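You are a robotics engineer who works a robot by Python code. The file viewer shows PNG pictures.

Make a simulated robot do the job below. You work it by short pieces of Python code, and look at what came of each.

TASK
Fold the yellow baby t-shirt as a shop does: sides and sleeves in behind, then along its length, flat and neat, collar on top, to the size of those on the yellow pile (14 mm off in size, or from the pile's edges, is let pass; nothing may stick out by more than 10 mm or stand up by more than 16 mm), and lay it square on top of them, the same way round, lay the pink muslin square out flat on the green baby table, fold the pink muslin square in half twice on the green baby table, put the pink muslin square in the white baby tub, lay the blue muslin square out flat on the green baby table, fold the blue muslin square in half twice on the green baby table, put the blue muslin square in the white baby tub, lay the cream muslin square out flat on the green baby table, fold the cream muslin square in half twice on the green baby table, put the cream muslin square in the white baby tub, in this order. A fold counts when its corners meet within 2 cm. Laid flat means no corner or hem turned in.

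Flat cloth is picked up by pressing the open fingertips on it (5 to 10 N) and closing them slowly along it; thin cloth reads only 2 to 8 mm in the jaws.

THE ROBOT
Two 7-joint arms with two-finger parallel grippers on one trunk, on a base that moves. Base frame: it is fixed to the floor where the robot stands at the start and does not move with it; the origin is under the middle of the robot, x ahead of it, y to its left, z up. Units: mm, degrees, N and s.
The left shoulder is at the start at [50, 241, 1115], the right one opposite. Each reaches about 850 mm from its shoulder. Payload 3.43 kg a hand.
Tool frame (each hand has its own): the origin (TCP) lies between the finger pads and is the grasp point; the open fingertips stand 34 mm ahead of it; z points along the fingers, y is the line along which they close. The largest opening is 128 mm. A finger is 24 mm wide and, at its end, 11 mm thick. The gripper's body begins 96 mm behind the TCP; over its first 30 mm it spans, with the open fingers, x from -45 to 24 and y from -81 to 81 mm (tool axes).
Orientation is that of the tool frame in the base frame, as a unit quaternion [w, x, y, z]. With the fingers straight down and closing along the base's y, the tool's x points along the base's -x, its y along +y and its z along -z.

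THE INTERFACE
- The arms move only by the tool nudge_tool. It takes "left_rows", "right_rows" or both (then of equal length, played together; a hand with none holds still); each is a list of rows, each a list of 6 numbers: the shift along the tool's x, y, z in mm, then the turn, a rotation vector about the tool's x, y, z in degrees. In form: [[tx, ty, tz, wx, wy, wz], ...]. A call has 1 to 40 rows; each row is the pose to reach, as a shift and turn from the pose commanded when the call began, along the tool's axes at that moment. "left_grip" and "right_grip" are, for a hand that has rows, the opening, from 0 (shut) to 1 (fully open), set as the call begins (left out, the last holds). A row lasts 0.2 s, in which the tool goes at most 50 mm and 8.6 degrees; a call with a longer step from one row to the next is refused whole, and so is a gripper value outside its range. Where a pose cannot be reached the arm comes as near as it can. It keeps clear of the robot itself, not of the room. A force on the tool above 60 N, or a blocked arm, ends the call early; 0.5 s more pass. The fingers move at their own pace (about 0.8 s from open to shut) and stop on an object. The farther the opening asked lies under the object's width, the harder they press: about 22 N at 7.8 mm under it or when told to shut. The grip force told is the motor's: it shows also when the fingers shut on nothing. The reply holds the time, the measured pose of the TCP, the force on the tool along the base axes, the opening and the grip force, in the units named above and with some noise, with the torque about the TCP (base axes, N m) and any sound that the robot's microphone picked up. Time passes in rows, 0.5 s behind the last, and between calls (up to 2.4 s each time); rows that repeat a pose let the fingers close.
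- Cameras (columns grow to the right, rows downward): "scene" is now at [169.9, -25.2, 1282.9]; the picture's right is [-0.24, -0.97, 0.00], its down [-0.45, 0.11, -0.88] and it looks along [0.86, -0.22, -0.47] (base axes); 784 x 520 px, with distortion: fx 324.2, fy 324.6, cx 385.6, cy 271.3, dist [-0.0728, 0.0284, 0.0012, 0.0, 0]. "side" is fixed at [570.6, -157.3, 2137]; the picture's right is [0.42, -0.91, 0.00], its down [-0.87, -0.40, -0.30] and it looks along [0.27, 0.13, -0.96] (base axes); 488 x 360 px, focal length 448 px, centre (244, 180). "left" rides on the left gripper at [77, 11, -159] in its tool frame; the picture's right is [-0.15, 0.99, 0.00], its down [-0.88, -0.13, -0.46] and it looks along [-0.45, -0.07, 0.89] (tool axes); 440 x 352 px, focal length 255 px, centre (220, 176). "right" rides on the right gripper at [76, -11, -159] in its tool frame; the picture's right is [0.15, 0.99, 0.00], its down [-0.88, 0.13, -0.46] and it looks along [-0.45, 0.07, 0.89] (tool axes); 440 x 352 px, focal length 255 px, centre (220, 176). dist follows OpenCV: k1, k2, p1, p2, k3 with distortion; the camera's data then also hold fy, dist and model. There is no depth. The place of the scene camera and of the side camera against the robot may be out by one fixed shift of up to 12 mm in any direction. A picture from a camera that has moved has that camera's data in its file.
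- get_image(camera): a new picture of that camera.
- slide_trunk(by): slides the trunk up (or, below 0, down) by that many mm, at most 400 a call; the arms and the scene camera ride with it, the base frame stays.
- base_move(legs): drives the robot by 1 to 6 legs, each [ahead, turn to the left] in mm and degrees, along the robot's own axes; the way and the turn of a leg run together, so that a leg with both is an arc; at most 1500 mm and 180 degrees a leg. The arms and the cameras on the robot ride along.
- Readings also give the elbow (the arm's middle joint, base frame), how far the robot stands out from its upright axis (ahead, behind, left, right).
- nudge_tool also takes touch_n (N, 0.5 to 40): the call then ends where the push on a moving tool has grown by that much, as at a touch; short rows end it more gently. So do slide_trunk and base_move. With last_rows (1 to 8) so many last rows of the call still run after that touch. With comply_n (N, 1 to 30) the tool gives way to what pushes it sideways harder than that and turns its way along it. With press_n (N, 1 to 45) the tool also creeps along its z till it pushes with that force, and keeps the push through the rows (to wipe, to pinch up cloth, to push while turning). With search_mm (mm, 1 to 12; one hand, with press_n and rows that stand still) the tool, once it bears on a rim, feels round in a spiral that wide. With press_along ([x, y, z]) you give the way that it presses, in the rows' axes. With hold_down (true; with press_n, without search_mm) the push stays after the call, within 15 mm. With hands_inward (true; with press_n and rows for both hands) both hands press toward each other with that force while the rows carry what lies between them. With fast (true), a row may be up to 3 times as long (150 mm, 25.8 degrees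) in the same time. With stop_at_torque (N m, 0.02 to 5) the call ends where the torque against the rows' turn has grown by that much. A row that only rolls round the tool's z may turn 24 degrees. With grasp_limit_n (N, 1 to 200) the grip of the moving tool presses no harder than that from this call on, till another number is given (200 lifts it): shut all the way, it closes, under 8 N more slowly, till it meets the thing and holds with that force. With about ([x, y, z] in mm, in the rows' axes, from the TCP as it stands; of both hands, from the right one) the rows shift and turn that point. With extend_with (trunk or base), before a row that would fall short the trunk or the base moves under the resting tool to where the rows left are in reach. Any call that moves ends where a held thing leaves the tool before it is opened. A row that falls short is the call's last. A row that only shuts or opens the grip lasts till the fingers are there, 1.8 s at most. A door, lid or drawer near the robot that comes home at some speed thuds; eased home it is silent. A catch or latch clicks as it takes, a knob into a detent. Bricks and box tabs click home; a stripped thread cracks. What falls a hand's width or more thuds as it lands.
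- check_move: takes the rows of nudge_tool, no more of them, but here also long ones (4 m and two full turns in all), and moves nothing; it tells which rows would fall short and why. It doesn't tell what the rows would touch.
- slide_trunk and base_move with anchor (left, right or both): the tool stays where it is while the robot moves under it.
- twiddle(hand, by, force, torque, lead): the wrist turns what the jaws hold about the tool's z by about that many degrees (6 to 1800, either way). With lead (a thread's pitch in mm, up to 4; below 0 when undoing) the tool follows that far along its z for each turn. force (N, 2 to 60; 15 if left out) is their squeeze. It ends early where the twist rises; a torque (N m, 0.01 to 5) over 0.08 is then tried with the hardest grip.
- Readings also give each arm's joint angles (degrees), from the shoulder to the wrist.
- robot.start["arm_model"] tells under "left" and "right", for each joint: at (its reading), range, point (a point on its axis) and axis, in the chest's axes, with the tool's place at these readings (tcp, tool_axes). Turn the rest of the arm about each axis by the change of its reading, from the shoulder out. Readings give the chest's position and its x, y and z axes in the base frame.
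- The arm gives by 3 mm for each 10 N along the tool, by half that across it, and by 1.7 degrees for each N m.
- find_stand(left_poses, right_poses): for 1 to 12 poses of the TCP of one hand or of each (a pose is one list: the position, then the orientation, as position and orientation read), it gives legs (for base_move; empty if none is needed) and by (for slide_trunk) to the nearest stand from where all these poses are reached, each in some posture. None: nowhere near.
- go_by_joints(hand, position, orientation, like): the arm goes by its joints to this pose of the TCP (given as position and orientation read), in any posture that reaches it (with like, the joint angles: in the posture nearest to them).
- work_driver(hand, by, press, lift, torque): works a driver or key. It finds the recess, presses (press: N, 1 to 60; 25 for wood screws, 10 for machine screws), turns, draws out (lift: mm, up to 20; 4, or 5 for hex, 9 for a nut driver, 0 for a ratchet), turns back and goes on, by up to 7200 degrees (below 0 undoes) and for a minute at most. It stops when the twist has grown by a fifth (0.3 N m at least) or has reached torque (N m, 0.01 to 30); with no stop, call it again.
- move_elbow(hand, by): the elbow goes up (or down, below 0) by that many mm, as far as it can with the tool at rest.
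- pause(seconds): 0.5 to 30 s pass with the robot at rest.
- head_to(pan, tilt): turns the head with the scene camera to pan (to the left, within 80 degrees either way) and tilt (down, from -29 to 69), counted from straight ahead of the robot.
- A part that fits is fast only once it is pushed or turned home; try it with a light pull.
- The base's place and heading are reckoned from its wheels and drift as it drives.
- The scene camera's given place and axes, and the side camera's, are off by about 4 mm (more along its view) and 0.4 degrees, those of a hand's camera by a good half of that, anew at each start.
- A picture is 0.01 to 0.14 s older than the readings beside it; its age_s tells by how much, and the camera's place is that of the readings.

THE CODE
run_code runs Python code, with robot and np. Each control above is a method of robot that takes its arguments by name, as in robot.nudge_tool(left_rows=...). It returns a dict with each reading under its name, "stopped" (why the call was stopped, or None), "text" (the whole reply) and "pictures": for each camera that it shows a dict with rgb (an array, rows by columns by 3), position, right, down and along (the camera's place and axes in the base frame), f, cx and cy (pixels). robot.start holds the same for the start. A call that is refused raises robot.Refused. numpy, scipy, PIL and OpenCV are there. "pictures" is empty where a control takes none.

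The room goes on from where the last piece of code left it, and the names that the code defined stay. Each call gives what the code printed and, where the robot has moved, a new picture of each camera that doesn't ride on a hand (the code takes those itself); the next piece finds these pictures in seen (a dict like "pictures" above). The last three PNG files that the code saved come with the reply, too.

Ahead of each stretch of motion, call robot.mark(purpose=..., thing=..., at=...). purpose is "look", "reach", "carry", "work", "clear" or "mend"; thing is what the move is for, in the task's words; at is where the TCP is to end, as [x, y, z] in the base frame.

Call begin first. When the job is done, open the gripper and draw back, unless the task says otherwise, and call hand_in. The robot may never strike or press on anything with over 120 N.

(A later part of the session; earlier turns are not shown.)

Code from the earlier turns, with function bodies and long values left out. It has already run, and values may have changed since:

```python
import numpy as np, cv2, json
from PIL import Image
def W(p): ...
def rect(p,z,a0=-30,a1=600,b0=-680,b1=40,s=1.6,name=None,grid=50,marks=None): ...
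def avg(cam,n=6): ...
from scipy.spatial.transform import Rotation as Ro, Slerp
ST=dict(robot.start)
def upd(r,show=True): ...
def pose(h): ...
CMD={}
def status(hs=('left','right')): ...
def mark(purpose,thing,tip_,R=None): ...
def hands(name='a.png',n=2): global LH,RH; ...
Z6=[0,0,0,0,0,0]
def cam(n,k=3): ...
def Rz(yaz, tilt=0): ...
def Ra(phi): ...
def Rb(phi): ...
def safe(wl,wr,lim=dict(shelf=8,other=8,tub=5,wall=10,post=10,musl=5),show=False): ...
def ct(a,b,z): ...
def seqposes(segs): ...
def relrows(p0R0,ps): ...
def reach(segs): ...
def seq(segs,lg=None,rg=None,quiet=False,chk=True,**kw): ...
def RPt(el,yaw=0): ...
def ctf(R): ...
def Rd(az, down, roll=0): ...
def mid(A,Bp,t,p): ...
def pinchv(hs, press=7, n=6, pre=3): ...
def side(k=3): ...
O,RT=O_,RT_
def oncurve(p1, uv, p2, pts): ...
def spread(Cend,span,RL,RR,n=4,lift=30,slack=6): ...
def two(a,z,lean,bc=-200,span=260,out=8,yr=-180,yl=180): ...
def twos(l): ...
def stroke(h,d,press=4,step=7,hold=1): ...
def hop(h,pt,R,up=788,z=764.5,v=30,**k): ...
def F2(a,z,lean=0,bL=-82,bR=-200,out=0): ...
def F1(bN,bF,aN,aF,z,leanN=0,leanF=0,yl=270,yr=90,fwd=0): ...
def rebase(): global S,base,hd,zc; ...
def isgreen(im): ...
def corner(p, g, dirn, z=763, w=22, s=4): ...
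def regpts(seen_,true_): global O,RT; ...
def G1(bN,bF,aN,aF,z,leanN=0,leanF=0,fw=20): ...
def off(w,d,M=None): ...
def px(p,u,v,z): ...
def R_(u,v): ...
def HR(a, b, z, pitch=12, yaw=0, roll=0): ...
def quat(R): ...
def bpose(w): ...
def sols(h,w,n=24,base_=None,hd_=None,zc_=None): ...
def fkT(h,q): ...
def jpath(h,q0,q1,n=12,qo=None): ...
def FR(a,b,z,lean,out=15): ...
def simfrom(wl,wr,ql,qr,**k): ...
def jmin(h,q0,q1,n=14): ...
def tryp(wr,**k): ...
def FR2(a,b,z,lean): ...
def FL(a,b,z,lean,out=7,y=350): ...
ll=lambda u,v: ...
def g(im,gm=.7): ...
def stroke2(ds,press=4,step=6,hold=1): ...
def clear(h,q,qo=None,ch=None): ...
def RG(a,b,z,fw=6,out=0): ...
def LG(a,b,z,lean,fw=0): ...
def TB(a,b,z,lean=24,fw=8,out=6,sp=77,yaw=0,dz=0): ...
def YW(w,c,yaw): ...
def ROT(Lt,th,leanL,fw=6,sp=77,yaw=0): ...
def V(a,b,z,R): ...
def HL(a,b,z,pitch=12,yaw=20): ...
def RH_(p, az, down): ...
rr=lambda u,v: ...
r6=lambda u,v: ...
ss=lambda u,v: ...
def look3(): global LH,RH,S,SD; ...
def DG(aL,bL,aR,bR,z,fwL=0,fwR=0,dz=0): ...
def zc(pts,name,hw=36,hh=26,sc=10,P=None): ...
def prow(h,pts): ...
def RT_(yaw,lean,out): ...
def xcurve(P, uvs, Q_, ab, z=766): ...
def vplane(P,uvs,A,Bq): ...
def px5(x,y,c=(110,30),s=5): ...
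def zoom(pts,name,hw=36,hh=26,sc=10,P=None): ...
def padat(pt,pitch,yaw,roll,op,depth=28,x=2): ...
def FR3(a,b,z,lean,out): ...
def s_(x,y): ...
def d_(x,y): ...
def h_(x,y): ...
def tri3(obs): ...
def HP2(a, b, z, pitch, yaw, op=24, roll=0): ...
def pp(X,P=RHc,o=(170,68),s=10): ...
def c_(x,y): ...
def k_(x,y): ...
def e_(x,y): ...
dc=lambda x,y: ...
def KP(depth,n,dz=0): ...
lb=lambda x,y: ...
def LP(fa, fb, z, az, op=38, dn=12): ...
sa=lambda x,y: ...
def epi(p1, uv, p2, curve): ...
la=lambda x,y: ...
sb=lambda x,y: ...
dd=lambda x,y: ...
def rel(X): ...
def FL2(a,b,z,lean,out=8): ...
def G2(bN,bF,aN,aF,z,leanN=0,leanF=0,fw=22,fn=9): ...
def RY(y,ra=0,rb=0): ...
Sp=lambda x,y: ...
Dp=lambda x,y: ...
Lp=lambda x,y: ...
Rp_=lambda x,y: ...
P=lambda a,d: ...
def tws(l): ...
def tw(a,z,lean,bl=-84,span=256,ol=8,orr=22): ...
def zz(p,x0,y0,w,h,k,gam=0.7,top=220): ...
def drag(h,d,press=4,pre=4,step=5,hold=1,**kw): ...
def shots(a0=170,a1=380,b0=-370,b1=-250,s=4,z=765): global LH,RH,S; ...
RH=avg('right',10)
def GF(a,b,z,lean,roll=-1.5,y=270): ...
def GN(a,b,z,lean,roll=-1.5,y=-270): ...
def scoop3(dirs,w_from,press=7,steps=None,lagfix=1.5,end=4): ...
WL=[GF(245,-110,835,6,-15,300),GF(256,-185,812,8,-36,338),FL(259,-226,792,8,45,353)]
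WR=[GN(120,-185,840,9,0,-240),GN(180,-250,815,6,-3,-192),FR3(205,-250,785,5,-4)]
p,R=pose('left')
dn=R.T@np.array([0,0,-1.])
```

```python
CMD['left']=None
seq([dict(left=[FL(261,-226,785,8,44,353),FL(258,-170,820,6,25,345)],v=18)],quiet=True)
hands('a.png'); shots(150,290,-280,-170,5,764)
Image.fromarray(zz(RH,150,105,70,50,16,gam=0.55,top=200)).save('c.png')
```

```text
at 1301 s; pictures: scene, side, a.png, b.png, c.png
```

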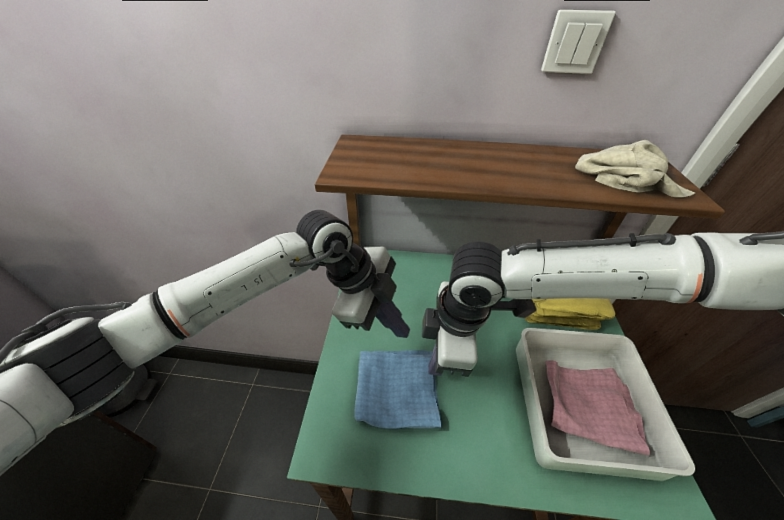

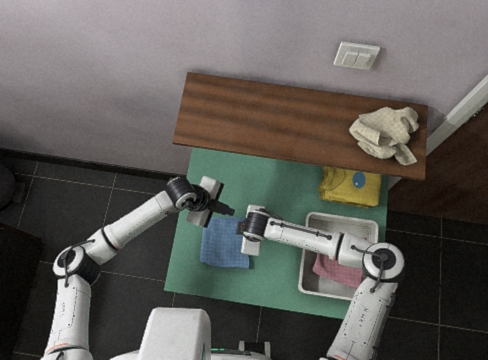

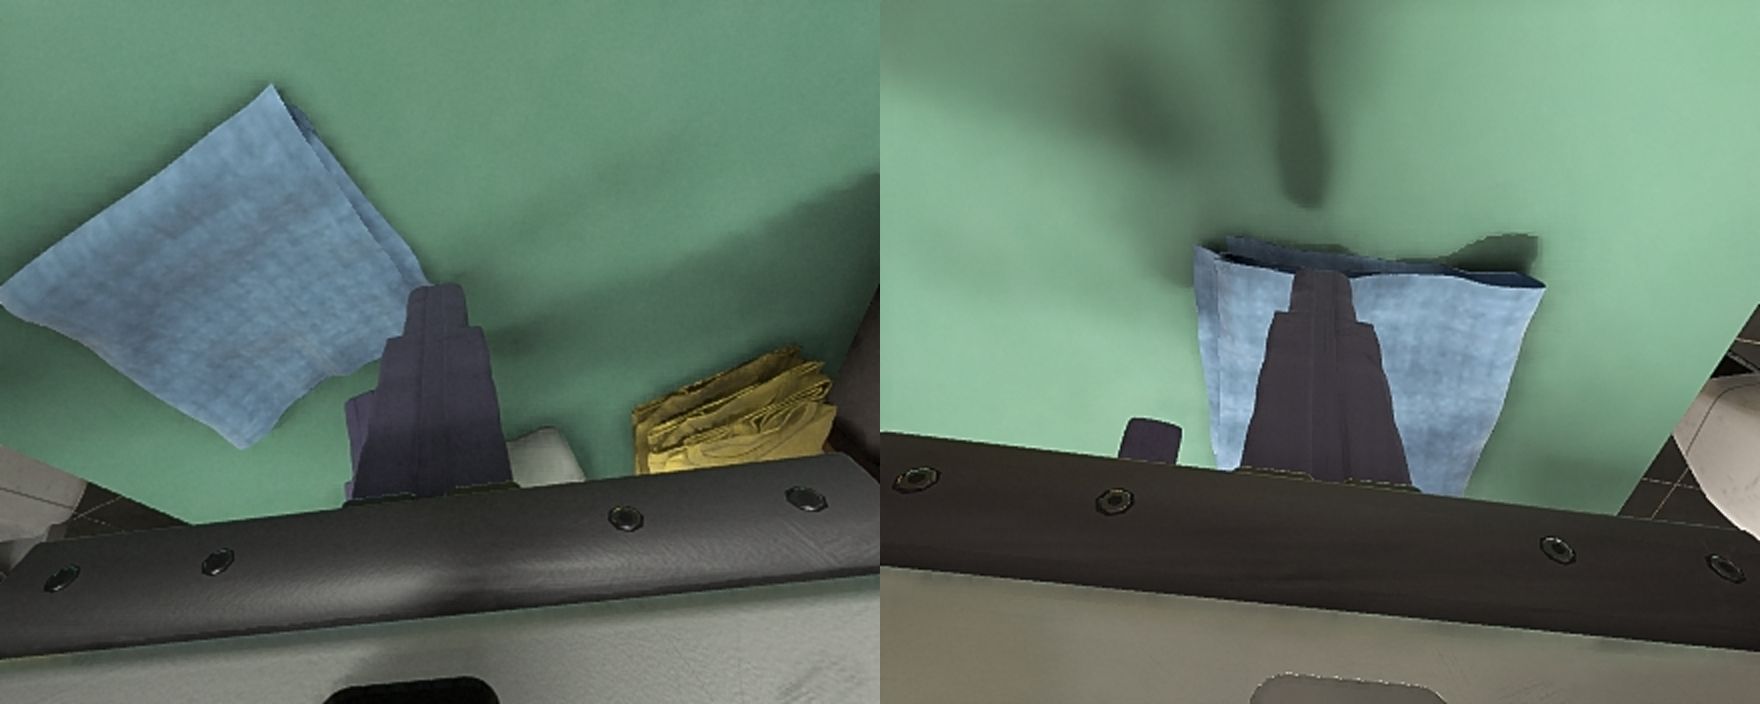

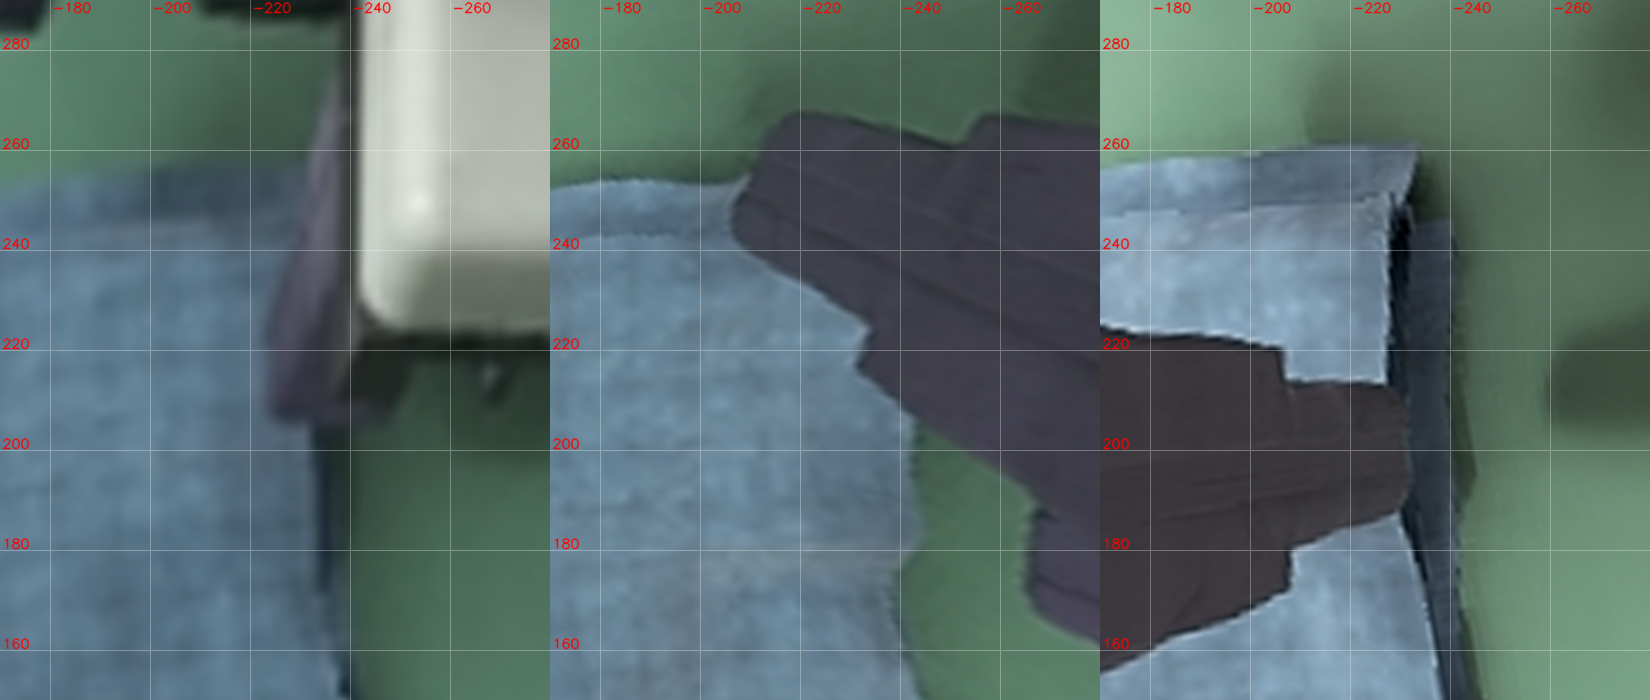

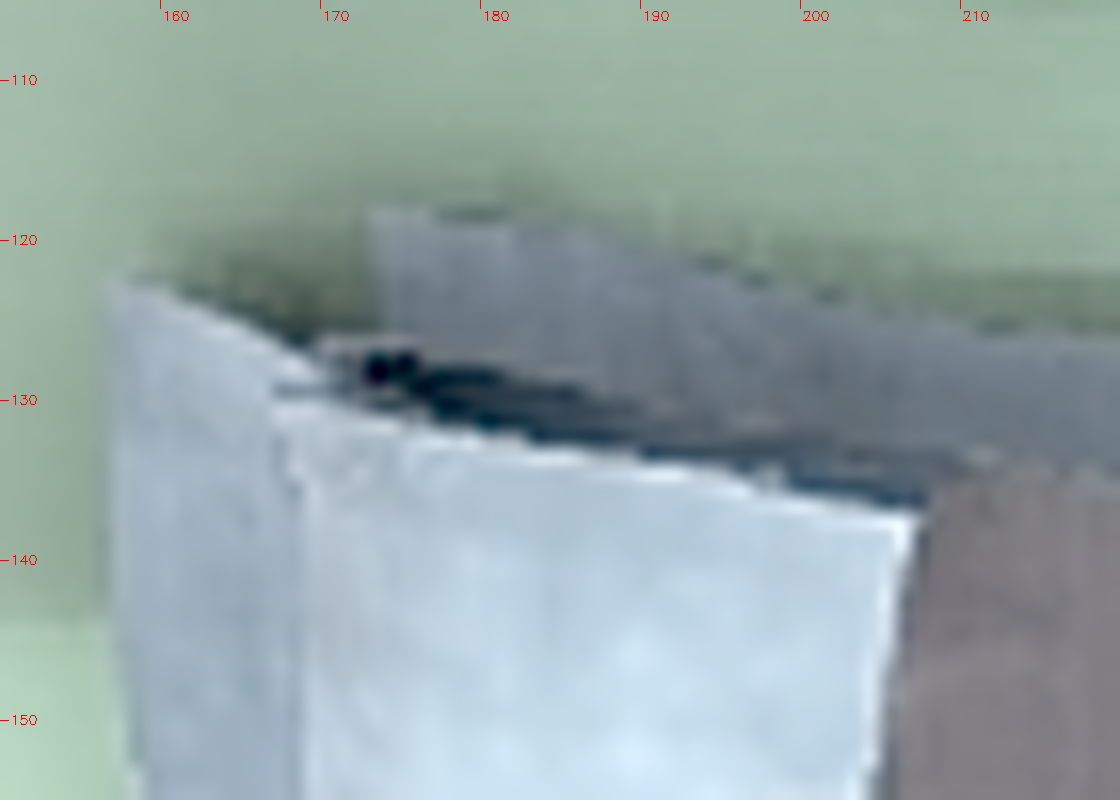

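```python
S=cam('scene',8); SD=side(6); LH=avg('left',4)
Image.fromarray(np.hstack([rect(p,770,50,300,-620,-390,3.4,grid=20) for p in (S,SD)])).save('b.png')
Image.fromarray(np.hstack([rect(p,766,80,280,-270,-70,3.4,grid=20) for p in (S,LH)])).save('a.png')
for out in (20,30,38):
  for lean in (0,10):
    WL=[FL(235,-200,900,lean,out,355),FL(120,-380,960,lean,out,355),FL(100,-455,950,lean,out,355),FL(170,-455,850,lean,out,355),FL(235,-455,785,lean,out,355)]
    WR=[FR3(235,-305,900,lean,2),FR3(120,-485,960,lean,2),FR3(100,-560,950,lean,2),FR3(170,-560,850,lean,2),FR3(235,-560,785,lean,2)]
    print(out,lean,reach([dict(left=WL,right=WR,v=30)]))
```

```text
20 0 (24, "left hand would fall short: row 15, 16, 17, 18, 19, 20, 21, 22, 23, 24 (row 15: the arm would meet the robot's body; short by 27.0 mm and 0.0 degrees; no clear posture reaches the last pose from here; with extend_with the robot looks for a place from which the rows are in reach)")
20 10 (24, "left hand would fall short: row 14, 15, 16, 17, 18, 19, 20, 21, 22, 23, 24 (row 14: the arm would meet the robot's body; short by 16.0 mm and 0.0 degrees; no clear posture reaches the last pose from here; with extend_with the robot looks for a place from which the rows are in reach)")
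30 0 (24, "left hand would fall short: row 17, 18, 19, 20, 21, 22, 23, 24 (row 17: the arm would meet the robot's body; short by 9.0 mm and 0.0 degrees; no clear posture reaches the last pose from here; with extend_with the robot looks for a place from which the rows are in reach)")
30 10 (24, "left hand would fall short: row 16, 17, 18, 19, 20, 21, 22, 23, 24 (row 16: the arm would meet the robot's body; short by 23.0 mm and 0.0 degrees; no clear posture reaches the last pose from here; with extend_with the robot looks for a place from which the rows are in reach)")
38 0 (24, "left hand would fall short: row 21, 22, 23, 24 (row 21: the arm would meet the robot's body; short by 29.0 mm and 0.0 degrees; no clear posture reaches the last pose from here; it does with the base 200.0 mm ahead and 0.0 to the left; with extend_with the robot looks for a place from which the rows are in reach)")
38 10 (24, "left hand would fall short: row 21, 22, 23, 24 (row 21: the arm would meet the robot's body; short by 10.0 mm and 0.0 degrees; the last pose is in reach with the trunk moved by -300.0 mm; with extend_with the robot looks for a place from which the rows are in reach)")
at 1301 s; pictures: scene, side, b.png, a.png
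```

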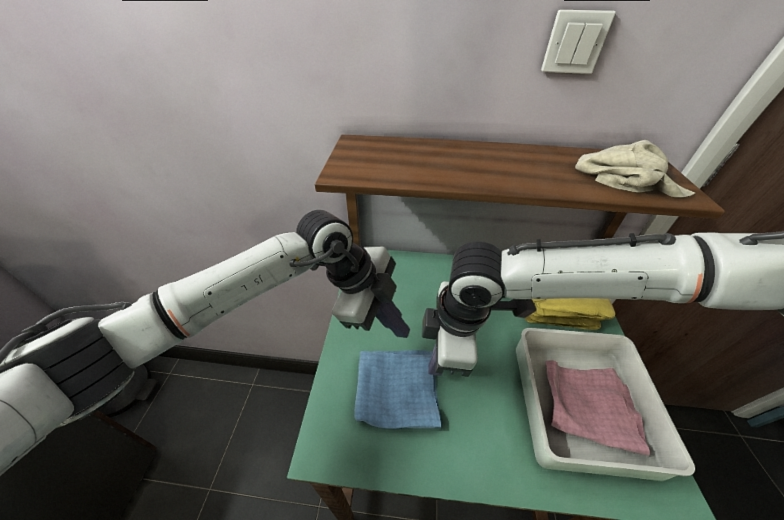

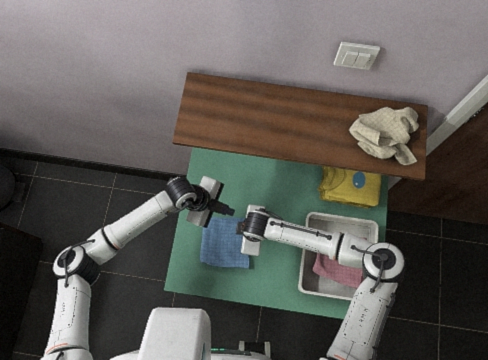

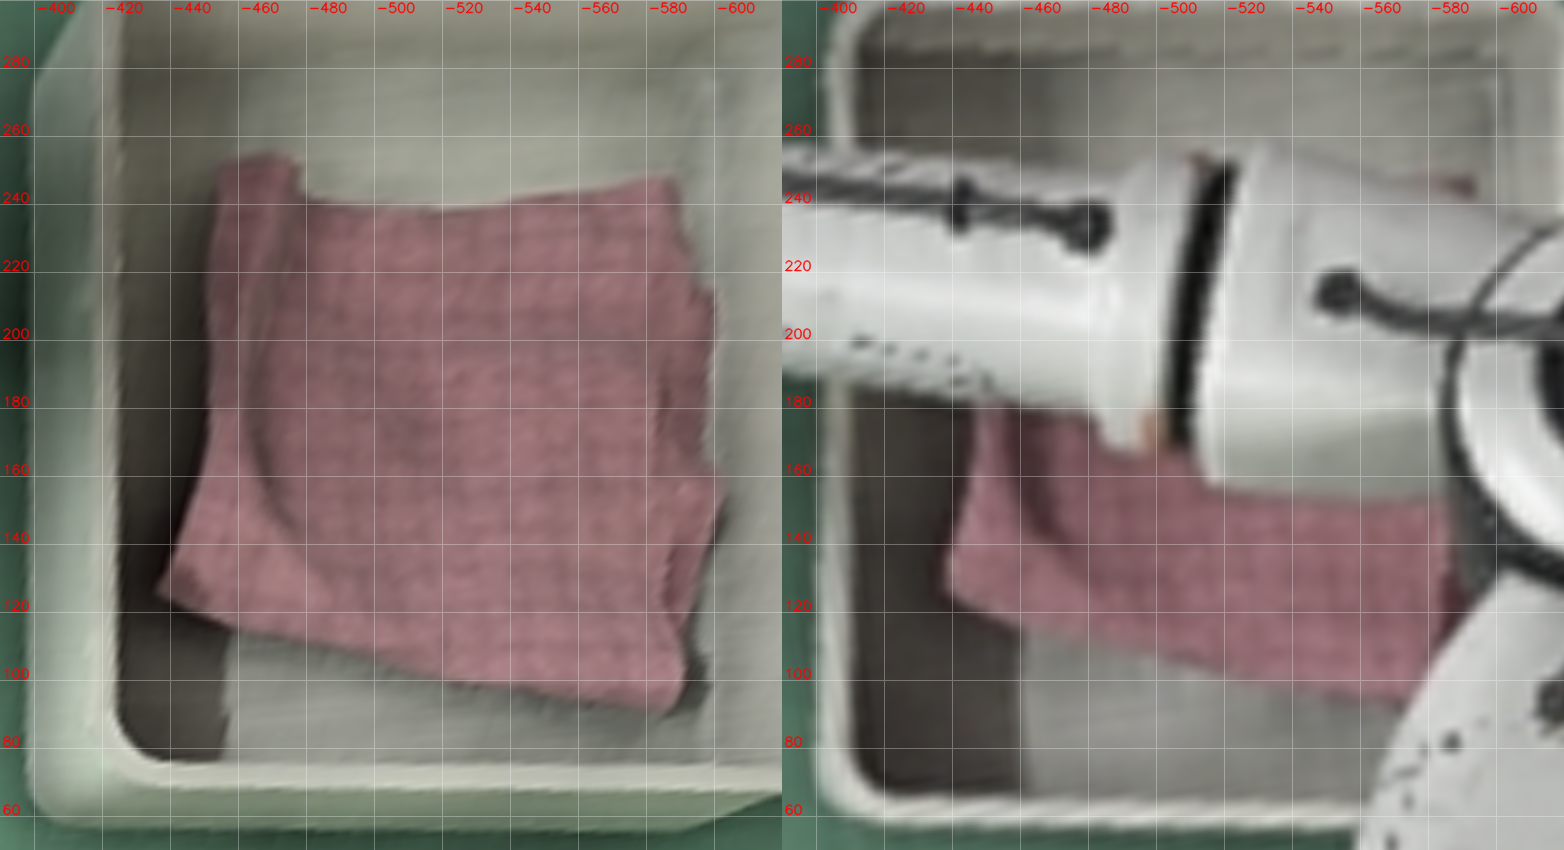

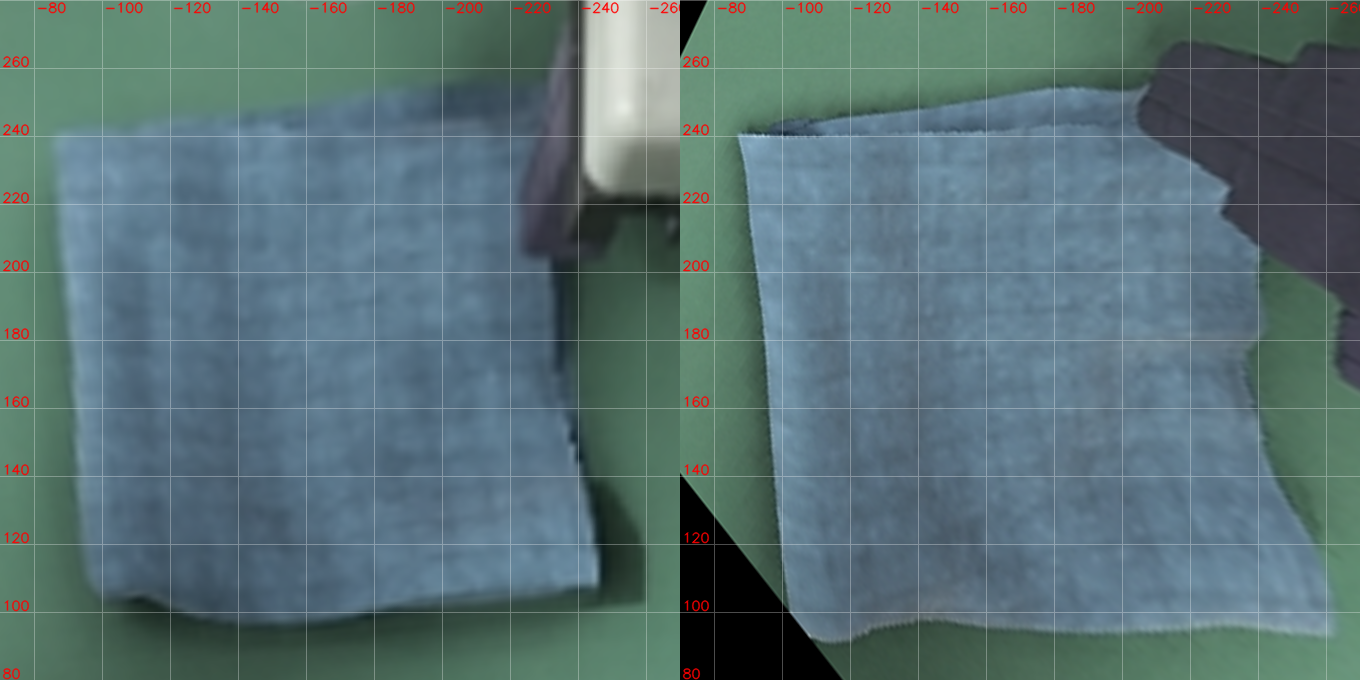

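```python
print({k:v for k,v in ST.items() if not k.startswith(('left','right')) and k not in('text','pictures')})
def P7(w):
    t,R=w; p=W(t-34*R[:,2]); q=Ro.from_matrix(RT@R).as_quat(); return [float(x) for x in p]+[float(q[3]),float(q[0]),float(q[1]),float(q[2])]
for out in (12,22,32):
    WL=[FL(100,-455,950,0,out,355),FL(170,-455,850,0,out,355),FL(240,-455,785,0,out,355)]
    WR=[FR3(100,-560,950,0,2),FR3(170,-560,850,0,2),FR3(240,-560,785,0,2)]
    r=robot.find_stand(left_poses=[P7(w) for w in WL],right_poses=[P7(w) for w in WR]); print(out,r['text'])
```

```text
{'stopped': None, 't': 1301.2, 'trunk travel left (down, up)': [-379.0, 22.0], 'robot x, y, heading': [352.1, -160.7, 22.8], 'stands out': [580.0, 280.0, 380.0, 440.0], 'chest position': [351.8, -159.4, 1207.4], 'chest axes': [[0.9228, 0.3853, 0.0], [-0.3853, 0.9228, 0.0001], [0.0001, 0.0, 1.0]], 'head pan, tilt': [0.0, 45.0], 'arm_model': {'left': {'at': [158.98, 9.48, -138.05, 58.77, -22.04, 109.61, -149.36], 'range': [[-66.0, 170.0], [-23.0, 147.0], [-147.0, 147.0], [2.0, 144.0], [-164.0, 164.0], [-115.0, 115.0], [-172.0, 172.0]], 'point': [[50.0, 176.8, 0.0], [50.0, 241.2, 0.0], [82.9, 256.5, 85.6], [174.4, 279.0, 282.1], [250.6, 242.8, 331.9], [416.1, 145.2, 400.7], [416.1, 145.1, 345.7]], 'axis': [[0.0, -1.0, 0.0], [-0.9334, 0.0, 0.3587], [-0.3538, -0.1647, -0.9207], [0.5801, 0.7335, -0.3542], [-0.8108, 0.4784, -0.3371], [0.5085, 0.8611, -0.001], [-0.0008, 0.0017, 1.0]], 'slides': [False, False, False, False, False, False, False], 'tcp': [416.3, 144.8, 164.7], 'tool_axes': [[-1.0, -0.0014, -0.0008], [-0.0014, 1.0, -0.0017], [0.0008, -0.0017, -1.0]]}, 'right': {'at': [168.44, 20.16, -143.31, 65.09, -25.58, 115.1, -156.34], 'range': [[-66.0, 170.0], [-23.0, 147.0], [-147.0, 147.0], [2.0, 144.0], [-164.0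, 164.0], [-115.0, 115.0], [-172.0, 172.0]], 'point': [[50.0, -176.7, 0.0], [50.0, -241.1, 0.0], [67.5, -273.2, 85.5], [124.9, -336.8, 285.9], [200.9, -312.9, 343.0], [370.1, -238.7, 429.6], [370.1, -238.7, 374.6]], 'axis': [[0.0, -1.0, 0.0], [0.9797, 0.0, -0.2004], [0.1882, -0.3446, 0.9197], [-0.53, 0.7528, 0.3905], [0.8292, 0.3635, 0.4246], [-0.4013, 0.9159, -0.0004], [0.0006, -0.0002, -1.0]], 'slides': [False, False, False, False, False, False, False], 'tcp': [370.2, -238.7, 193.6], 'tool_axes': [[-1.0, -0.0001, -0.0006], [-0.0001, 1.0, -0.0002], [0.0006, -0.0002, -1.0]]}}, 'stopped in row 9 (right hand)': "the force on the tool changed by as much as was asked; the commanded pose now lies on the row's line, as far along as the tool got", 'stopped in row 8 (right hand)': "the force on the tool changed by as much as was asked; the commanded pose now lies on the row's line, as far along as the tool got", 'stopped in row 1 (left hand)': 'the held thing left the tool; the commanded pose is now the measured one'}
12 legs: [[0.0, -63.4], [167.7, 0.0], [0.0, 48.4]]
by: 0.0
22 legs: [[0.0, -63.4], [167.7, 0.0], [0.0, 48.4]]
by: 0.0
32 legs: [[0.0, -90.0], [150.0, 0.0], [0.0, 75.0]]
by: 0.0
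at 1301 s; pictures: scene, side
```

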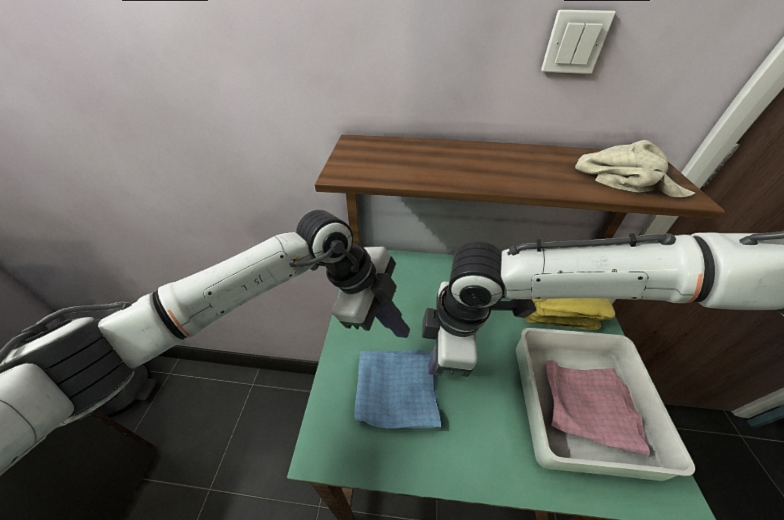

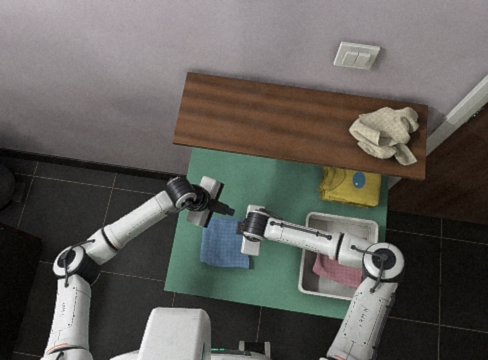

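```python
for out in (30,36,42):
  for l1,l2 in ((10,5),(22,10),(32,18)):
    WL=[FL(215,-200,930,l1,out,355),FL(215,-330,962,l1,out,355),FL(228,-455,955,l1,out,355),FL(228,-462,900,l1,out,355),FL(175,-462,840,(l1+l2)/2,out,355),FL(125,-462,785,l2,out,355),FL(95,-462,785,l2,out,355)]
    WR=[FR3(w[0][0],w[0][1]-112,w[0][2],l,2) for w,l in zip(WL,[l1]*4+[(l1+l2)/2,l2,l2])]
    n,t=reach([dict(left=WL,right=WR,v=30)]); print(out,l1,n,t[:150])
```

```text
30 10 25 left hand would fall short: row 15, 16, 17, 18, 19, 20, 21, 22, 23, 24, 25 (row 15: the arm would meet the robot's body; short by 8.0 mm and 0.0 degre
30 22 25 left hand would fall short: row 16, 17, 18, 19, 20, 21, 22, 23, 24, 25 (row 16: the arm would meet the robot's body; short by 12.0 mm and 0.0 degrees;
30 32 24 left hand would fall short: row 16, 17, 18, 19, 20, 21, 22, 23, 24 (row 16: the arm would meet the robot's body; short by 28.0 mm and 0.0 degrees; no 
36 10 25 left hand would fall short: row 16, 17, 18, 19, 20, 21, 22, 23 (row 16: the arm would meet the robot's body; short by 9.0 mm and 0.0 degrees; another 
36 22 25 every row is in reach
36 32 24 every row is in reach
42 10 25 every row is in reach
42 22 25 every row is in reach
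42 32 25 every row is in reach
at 1301 s; pictures: scene, side
```

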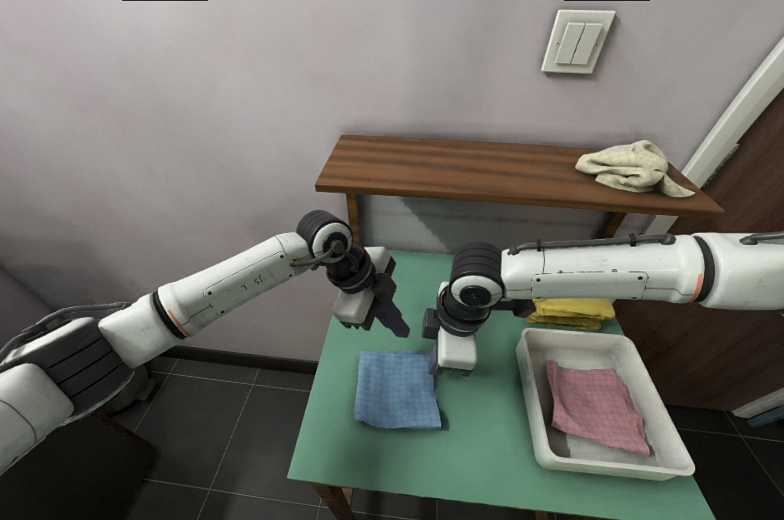

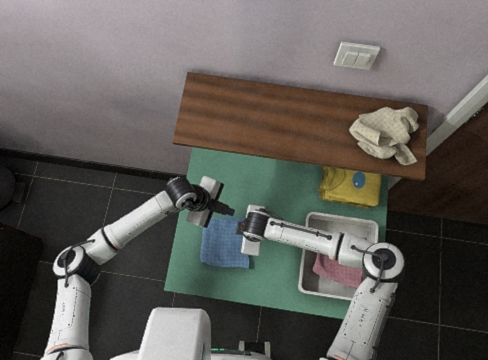

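```python
def RP(a,b,z,lean=0,roll=0,y=-90): return (np.array([a,b,z],float),Rb(lean)@Ra(roll)@Rz(y,0))
WR=[RP(196,-290,850,3,2,-170),RP(196,-450,885,2,0,-130),RP(196,-590,868,2,0,-95),RP(196,-603,850,2,0,-90)]
safe(None,WR)
mark('mend','pink muslin square',(190,-614,768))
seq([dict(right=WR,v=30)],rg=46)
RH=avg('right',8); S=cam('scene',4)
Image.fromarray(cv2.resize(RH['rgb'],None,fx=3,fy=3,interpolation=cv2.INTER_CUBIC)).save('a.png')
Image.fromarray(np.hstack([rect(p,767,100,280,-640,-520,5,grid=20) for p in (S,RH)])).save('b.png')
```

```text
{'shelf': 55.0, 'musl': 90.0, 'tub': 23.0, 'table': 34.0, 'wall': 238.0, 'post': 222.0, 'pile': 131.0, 'other': 48.0}
t 1305.0 rows 17
right tip [ 195.  -604.   849.5] z [0.04, 0.0, -1.0] w 45.6 gf 0.1 F [-0.8 -1.1  0.4] q [92.0, 81.0, -109.0, 101.0, 86.0, -72.0, -153.0] el [ -82. -716. 1204.]
at 1305 s; pictures: scene, side, a.png, b.png
```

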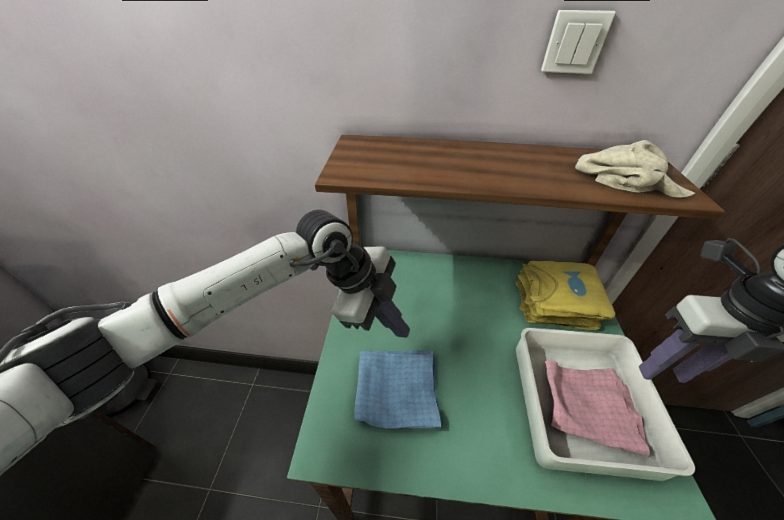

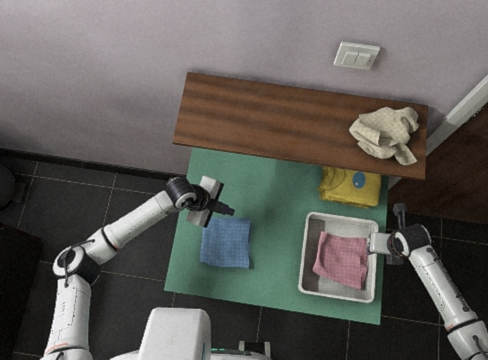

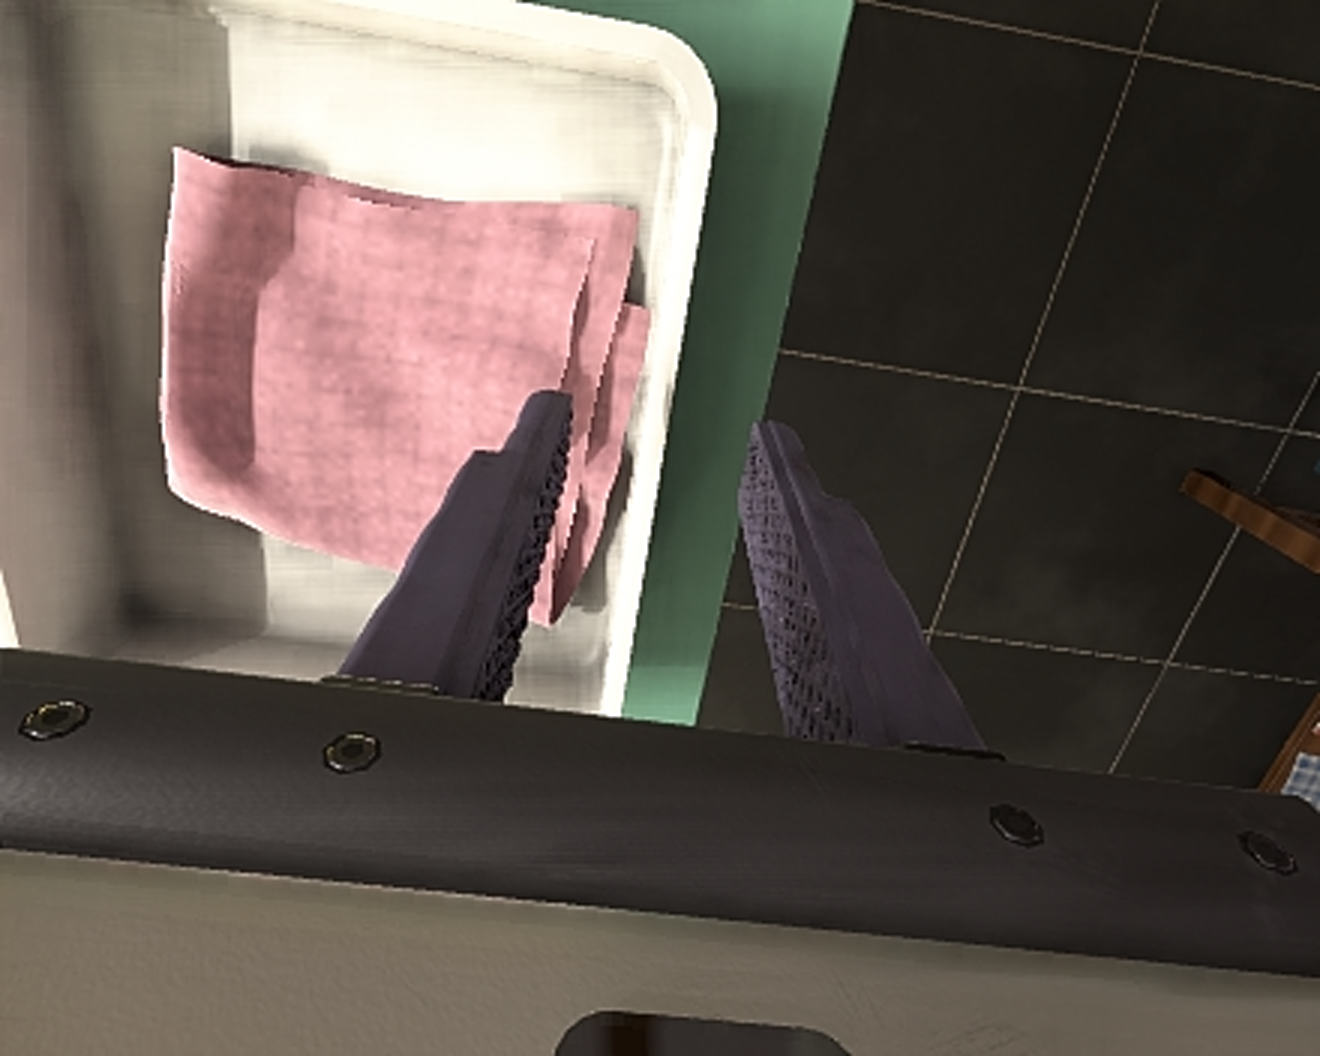

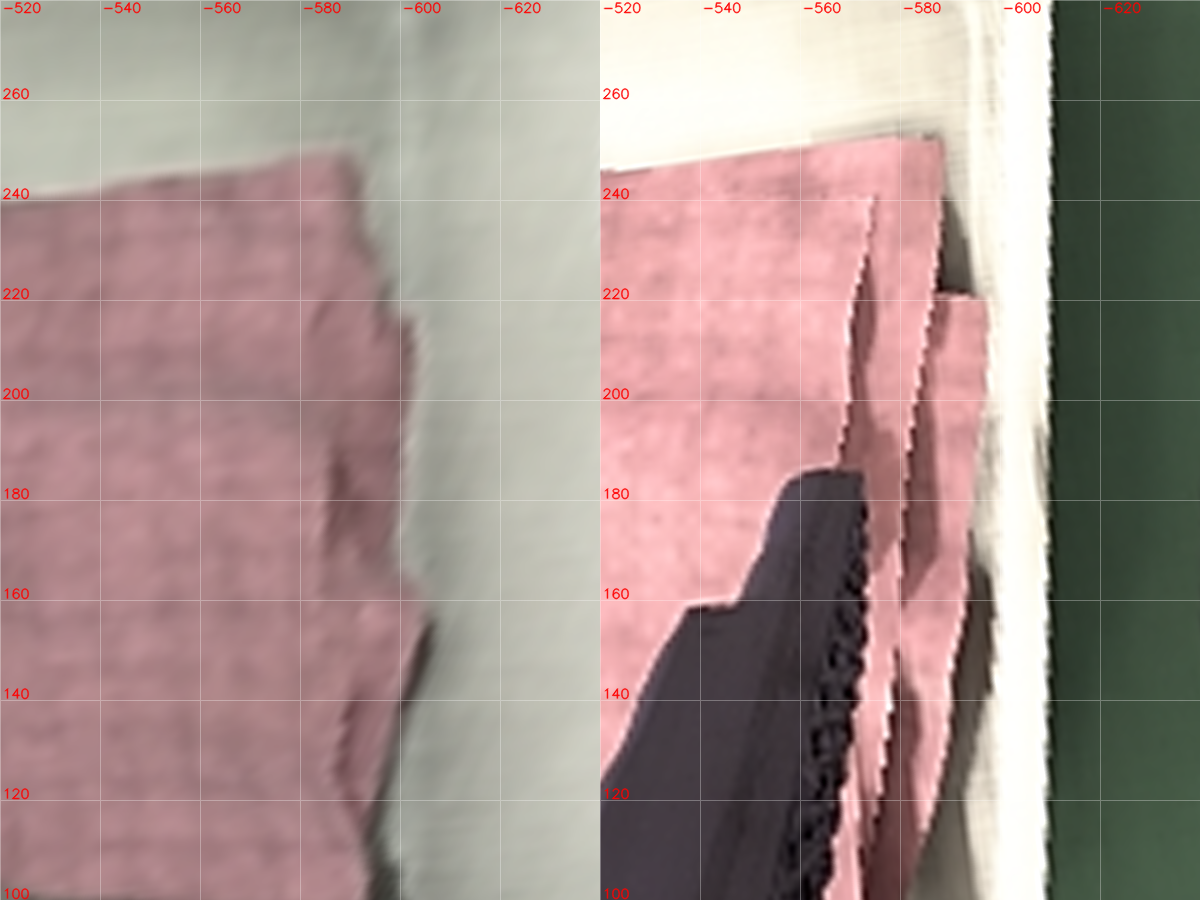

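```python
WR=[RP(184,-615,825,0,0.5),RP(181,-616,790,-1,0.5)]
seq([dict(right=WR,v=16)])
RH=avg('right',6)
Image.fromarray(cv2.resize(RH['rgb'],None,fx=3,fy=3,interpolation=cv2.INTER_CUBIC)).save('a.png')
Image.fromarray(rect(RH,766,130,280,-640,-540,6,grid=10)).save('b.png')
```

```text
t 1307.0 rows 7
right tip [ 181.  -614.9  790.5] z [-0.02, 0.0, -1.0] w 45.6 gf 0.1 F [-0.5  1.  -0.5] q [85.0, 78.0, -111.0, 95.0, 87.0, -65.0, -156.0] el [ -67. -710. 1193.]
at 1307 s; pictures: scene, side, a.png, b.png
```

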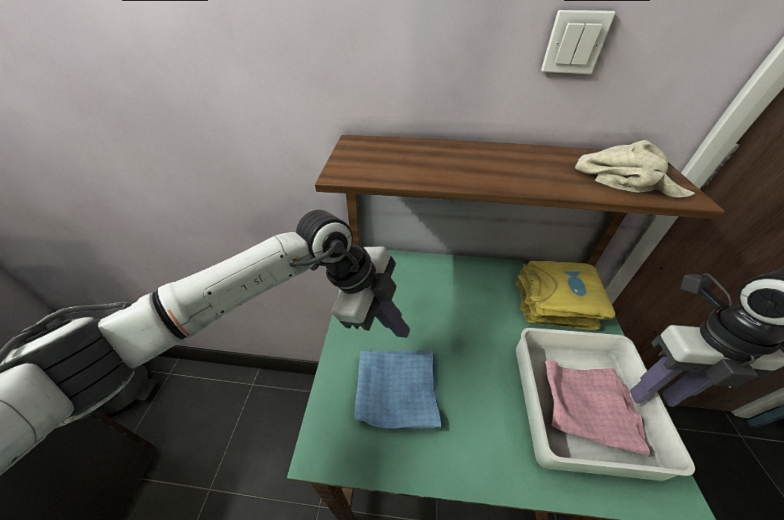

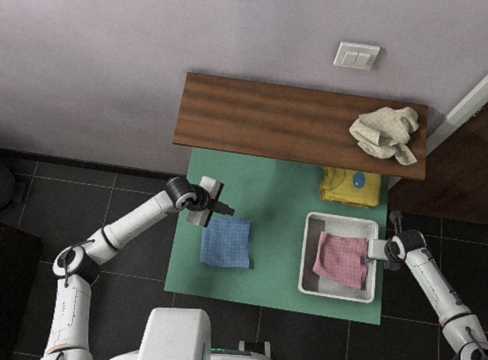

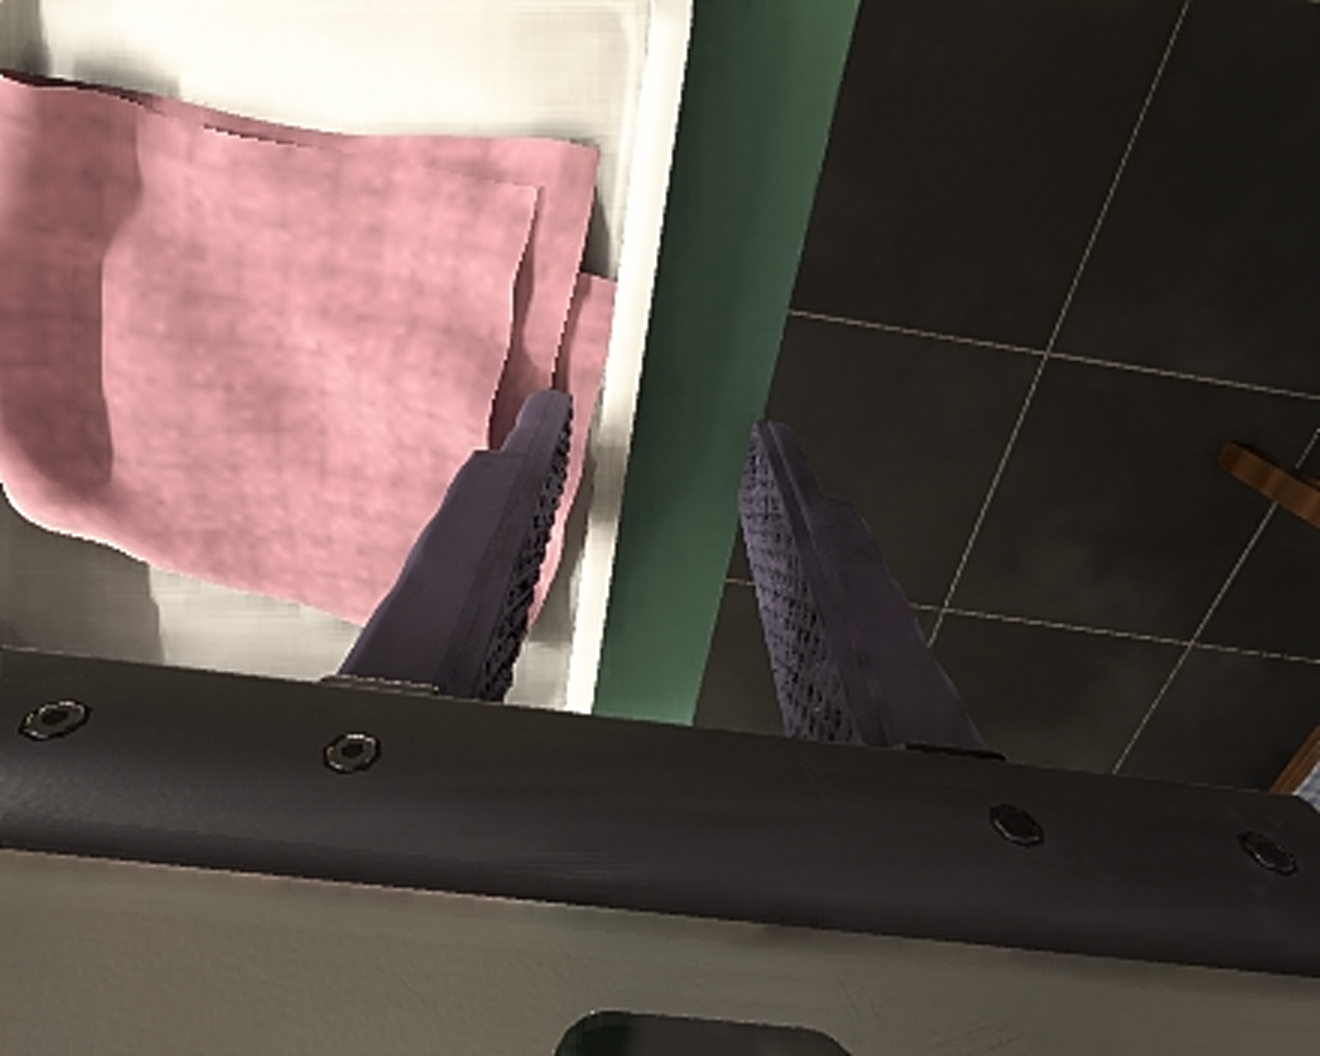

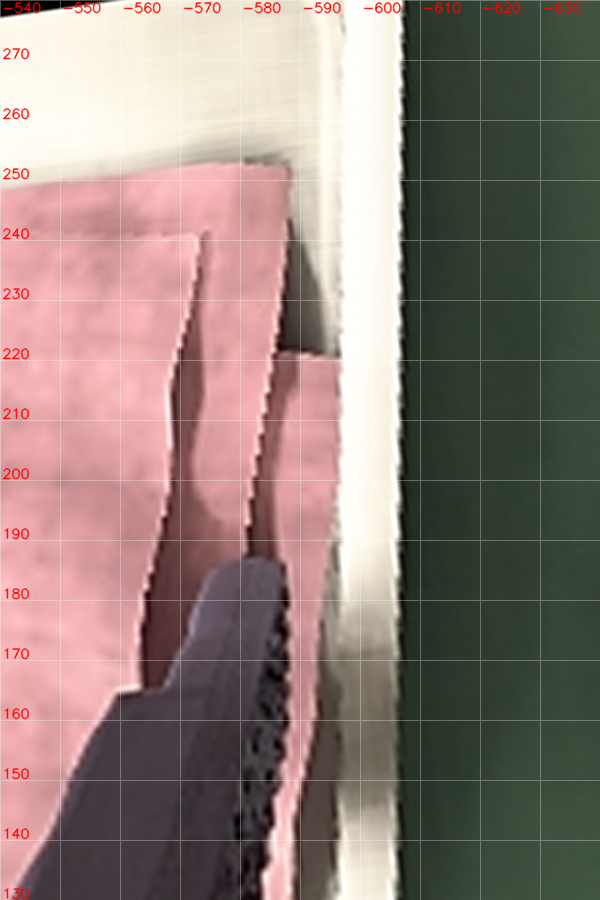

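```python
seq([dict(right=[RP(183,-618.5,778,-1,0.3),RP(183,-618.5,768.5,-1,0.3)],v=8)],quiet=True)
drag('right',(30,4),press=4,step=6)
seq([dict(right=[RP(211,-614,790,-1,0.3),RP(208,-610,845,0,0)],v=18)],quiet=True)
RH=avg('right',6)
Image.fromarray(cv2.resize(RH['rgb'],None,fx=3,fy=3,interpolation=cv2.INTER_CUBIC)).save('a.png')
Image.fromarray(rect(RH,766,130,280,-640,-540,6,grid=10)).save('b.png')
```

```text
t 1310.9
right tip [ 213.1 -613.9  765.1] z [-0.01, 0.01, -1.0] w 45.6 gf 0.3 F [-2.1  0.3  3.8] q [83.0, 70.0, -114.0, 85.0, 91.0, -60.0, -159.0] el [ -31. -693. 1186.]
at 1313 s; pictures: scene, side, a.png, b.png
```

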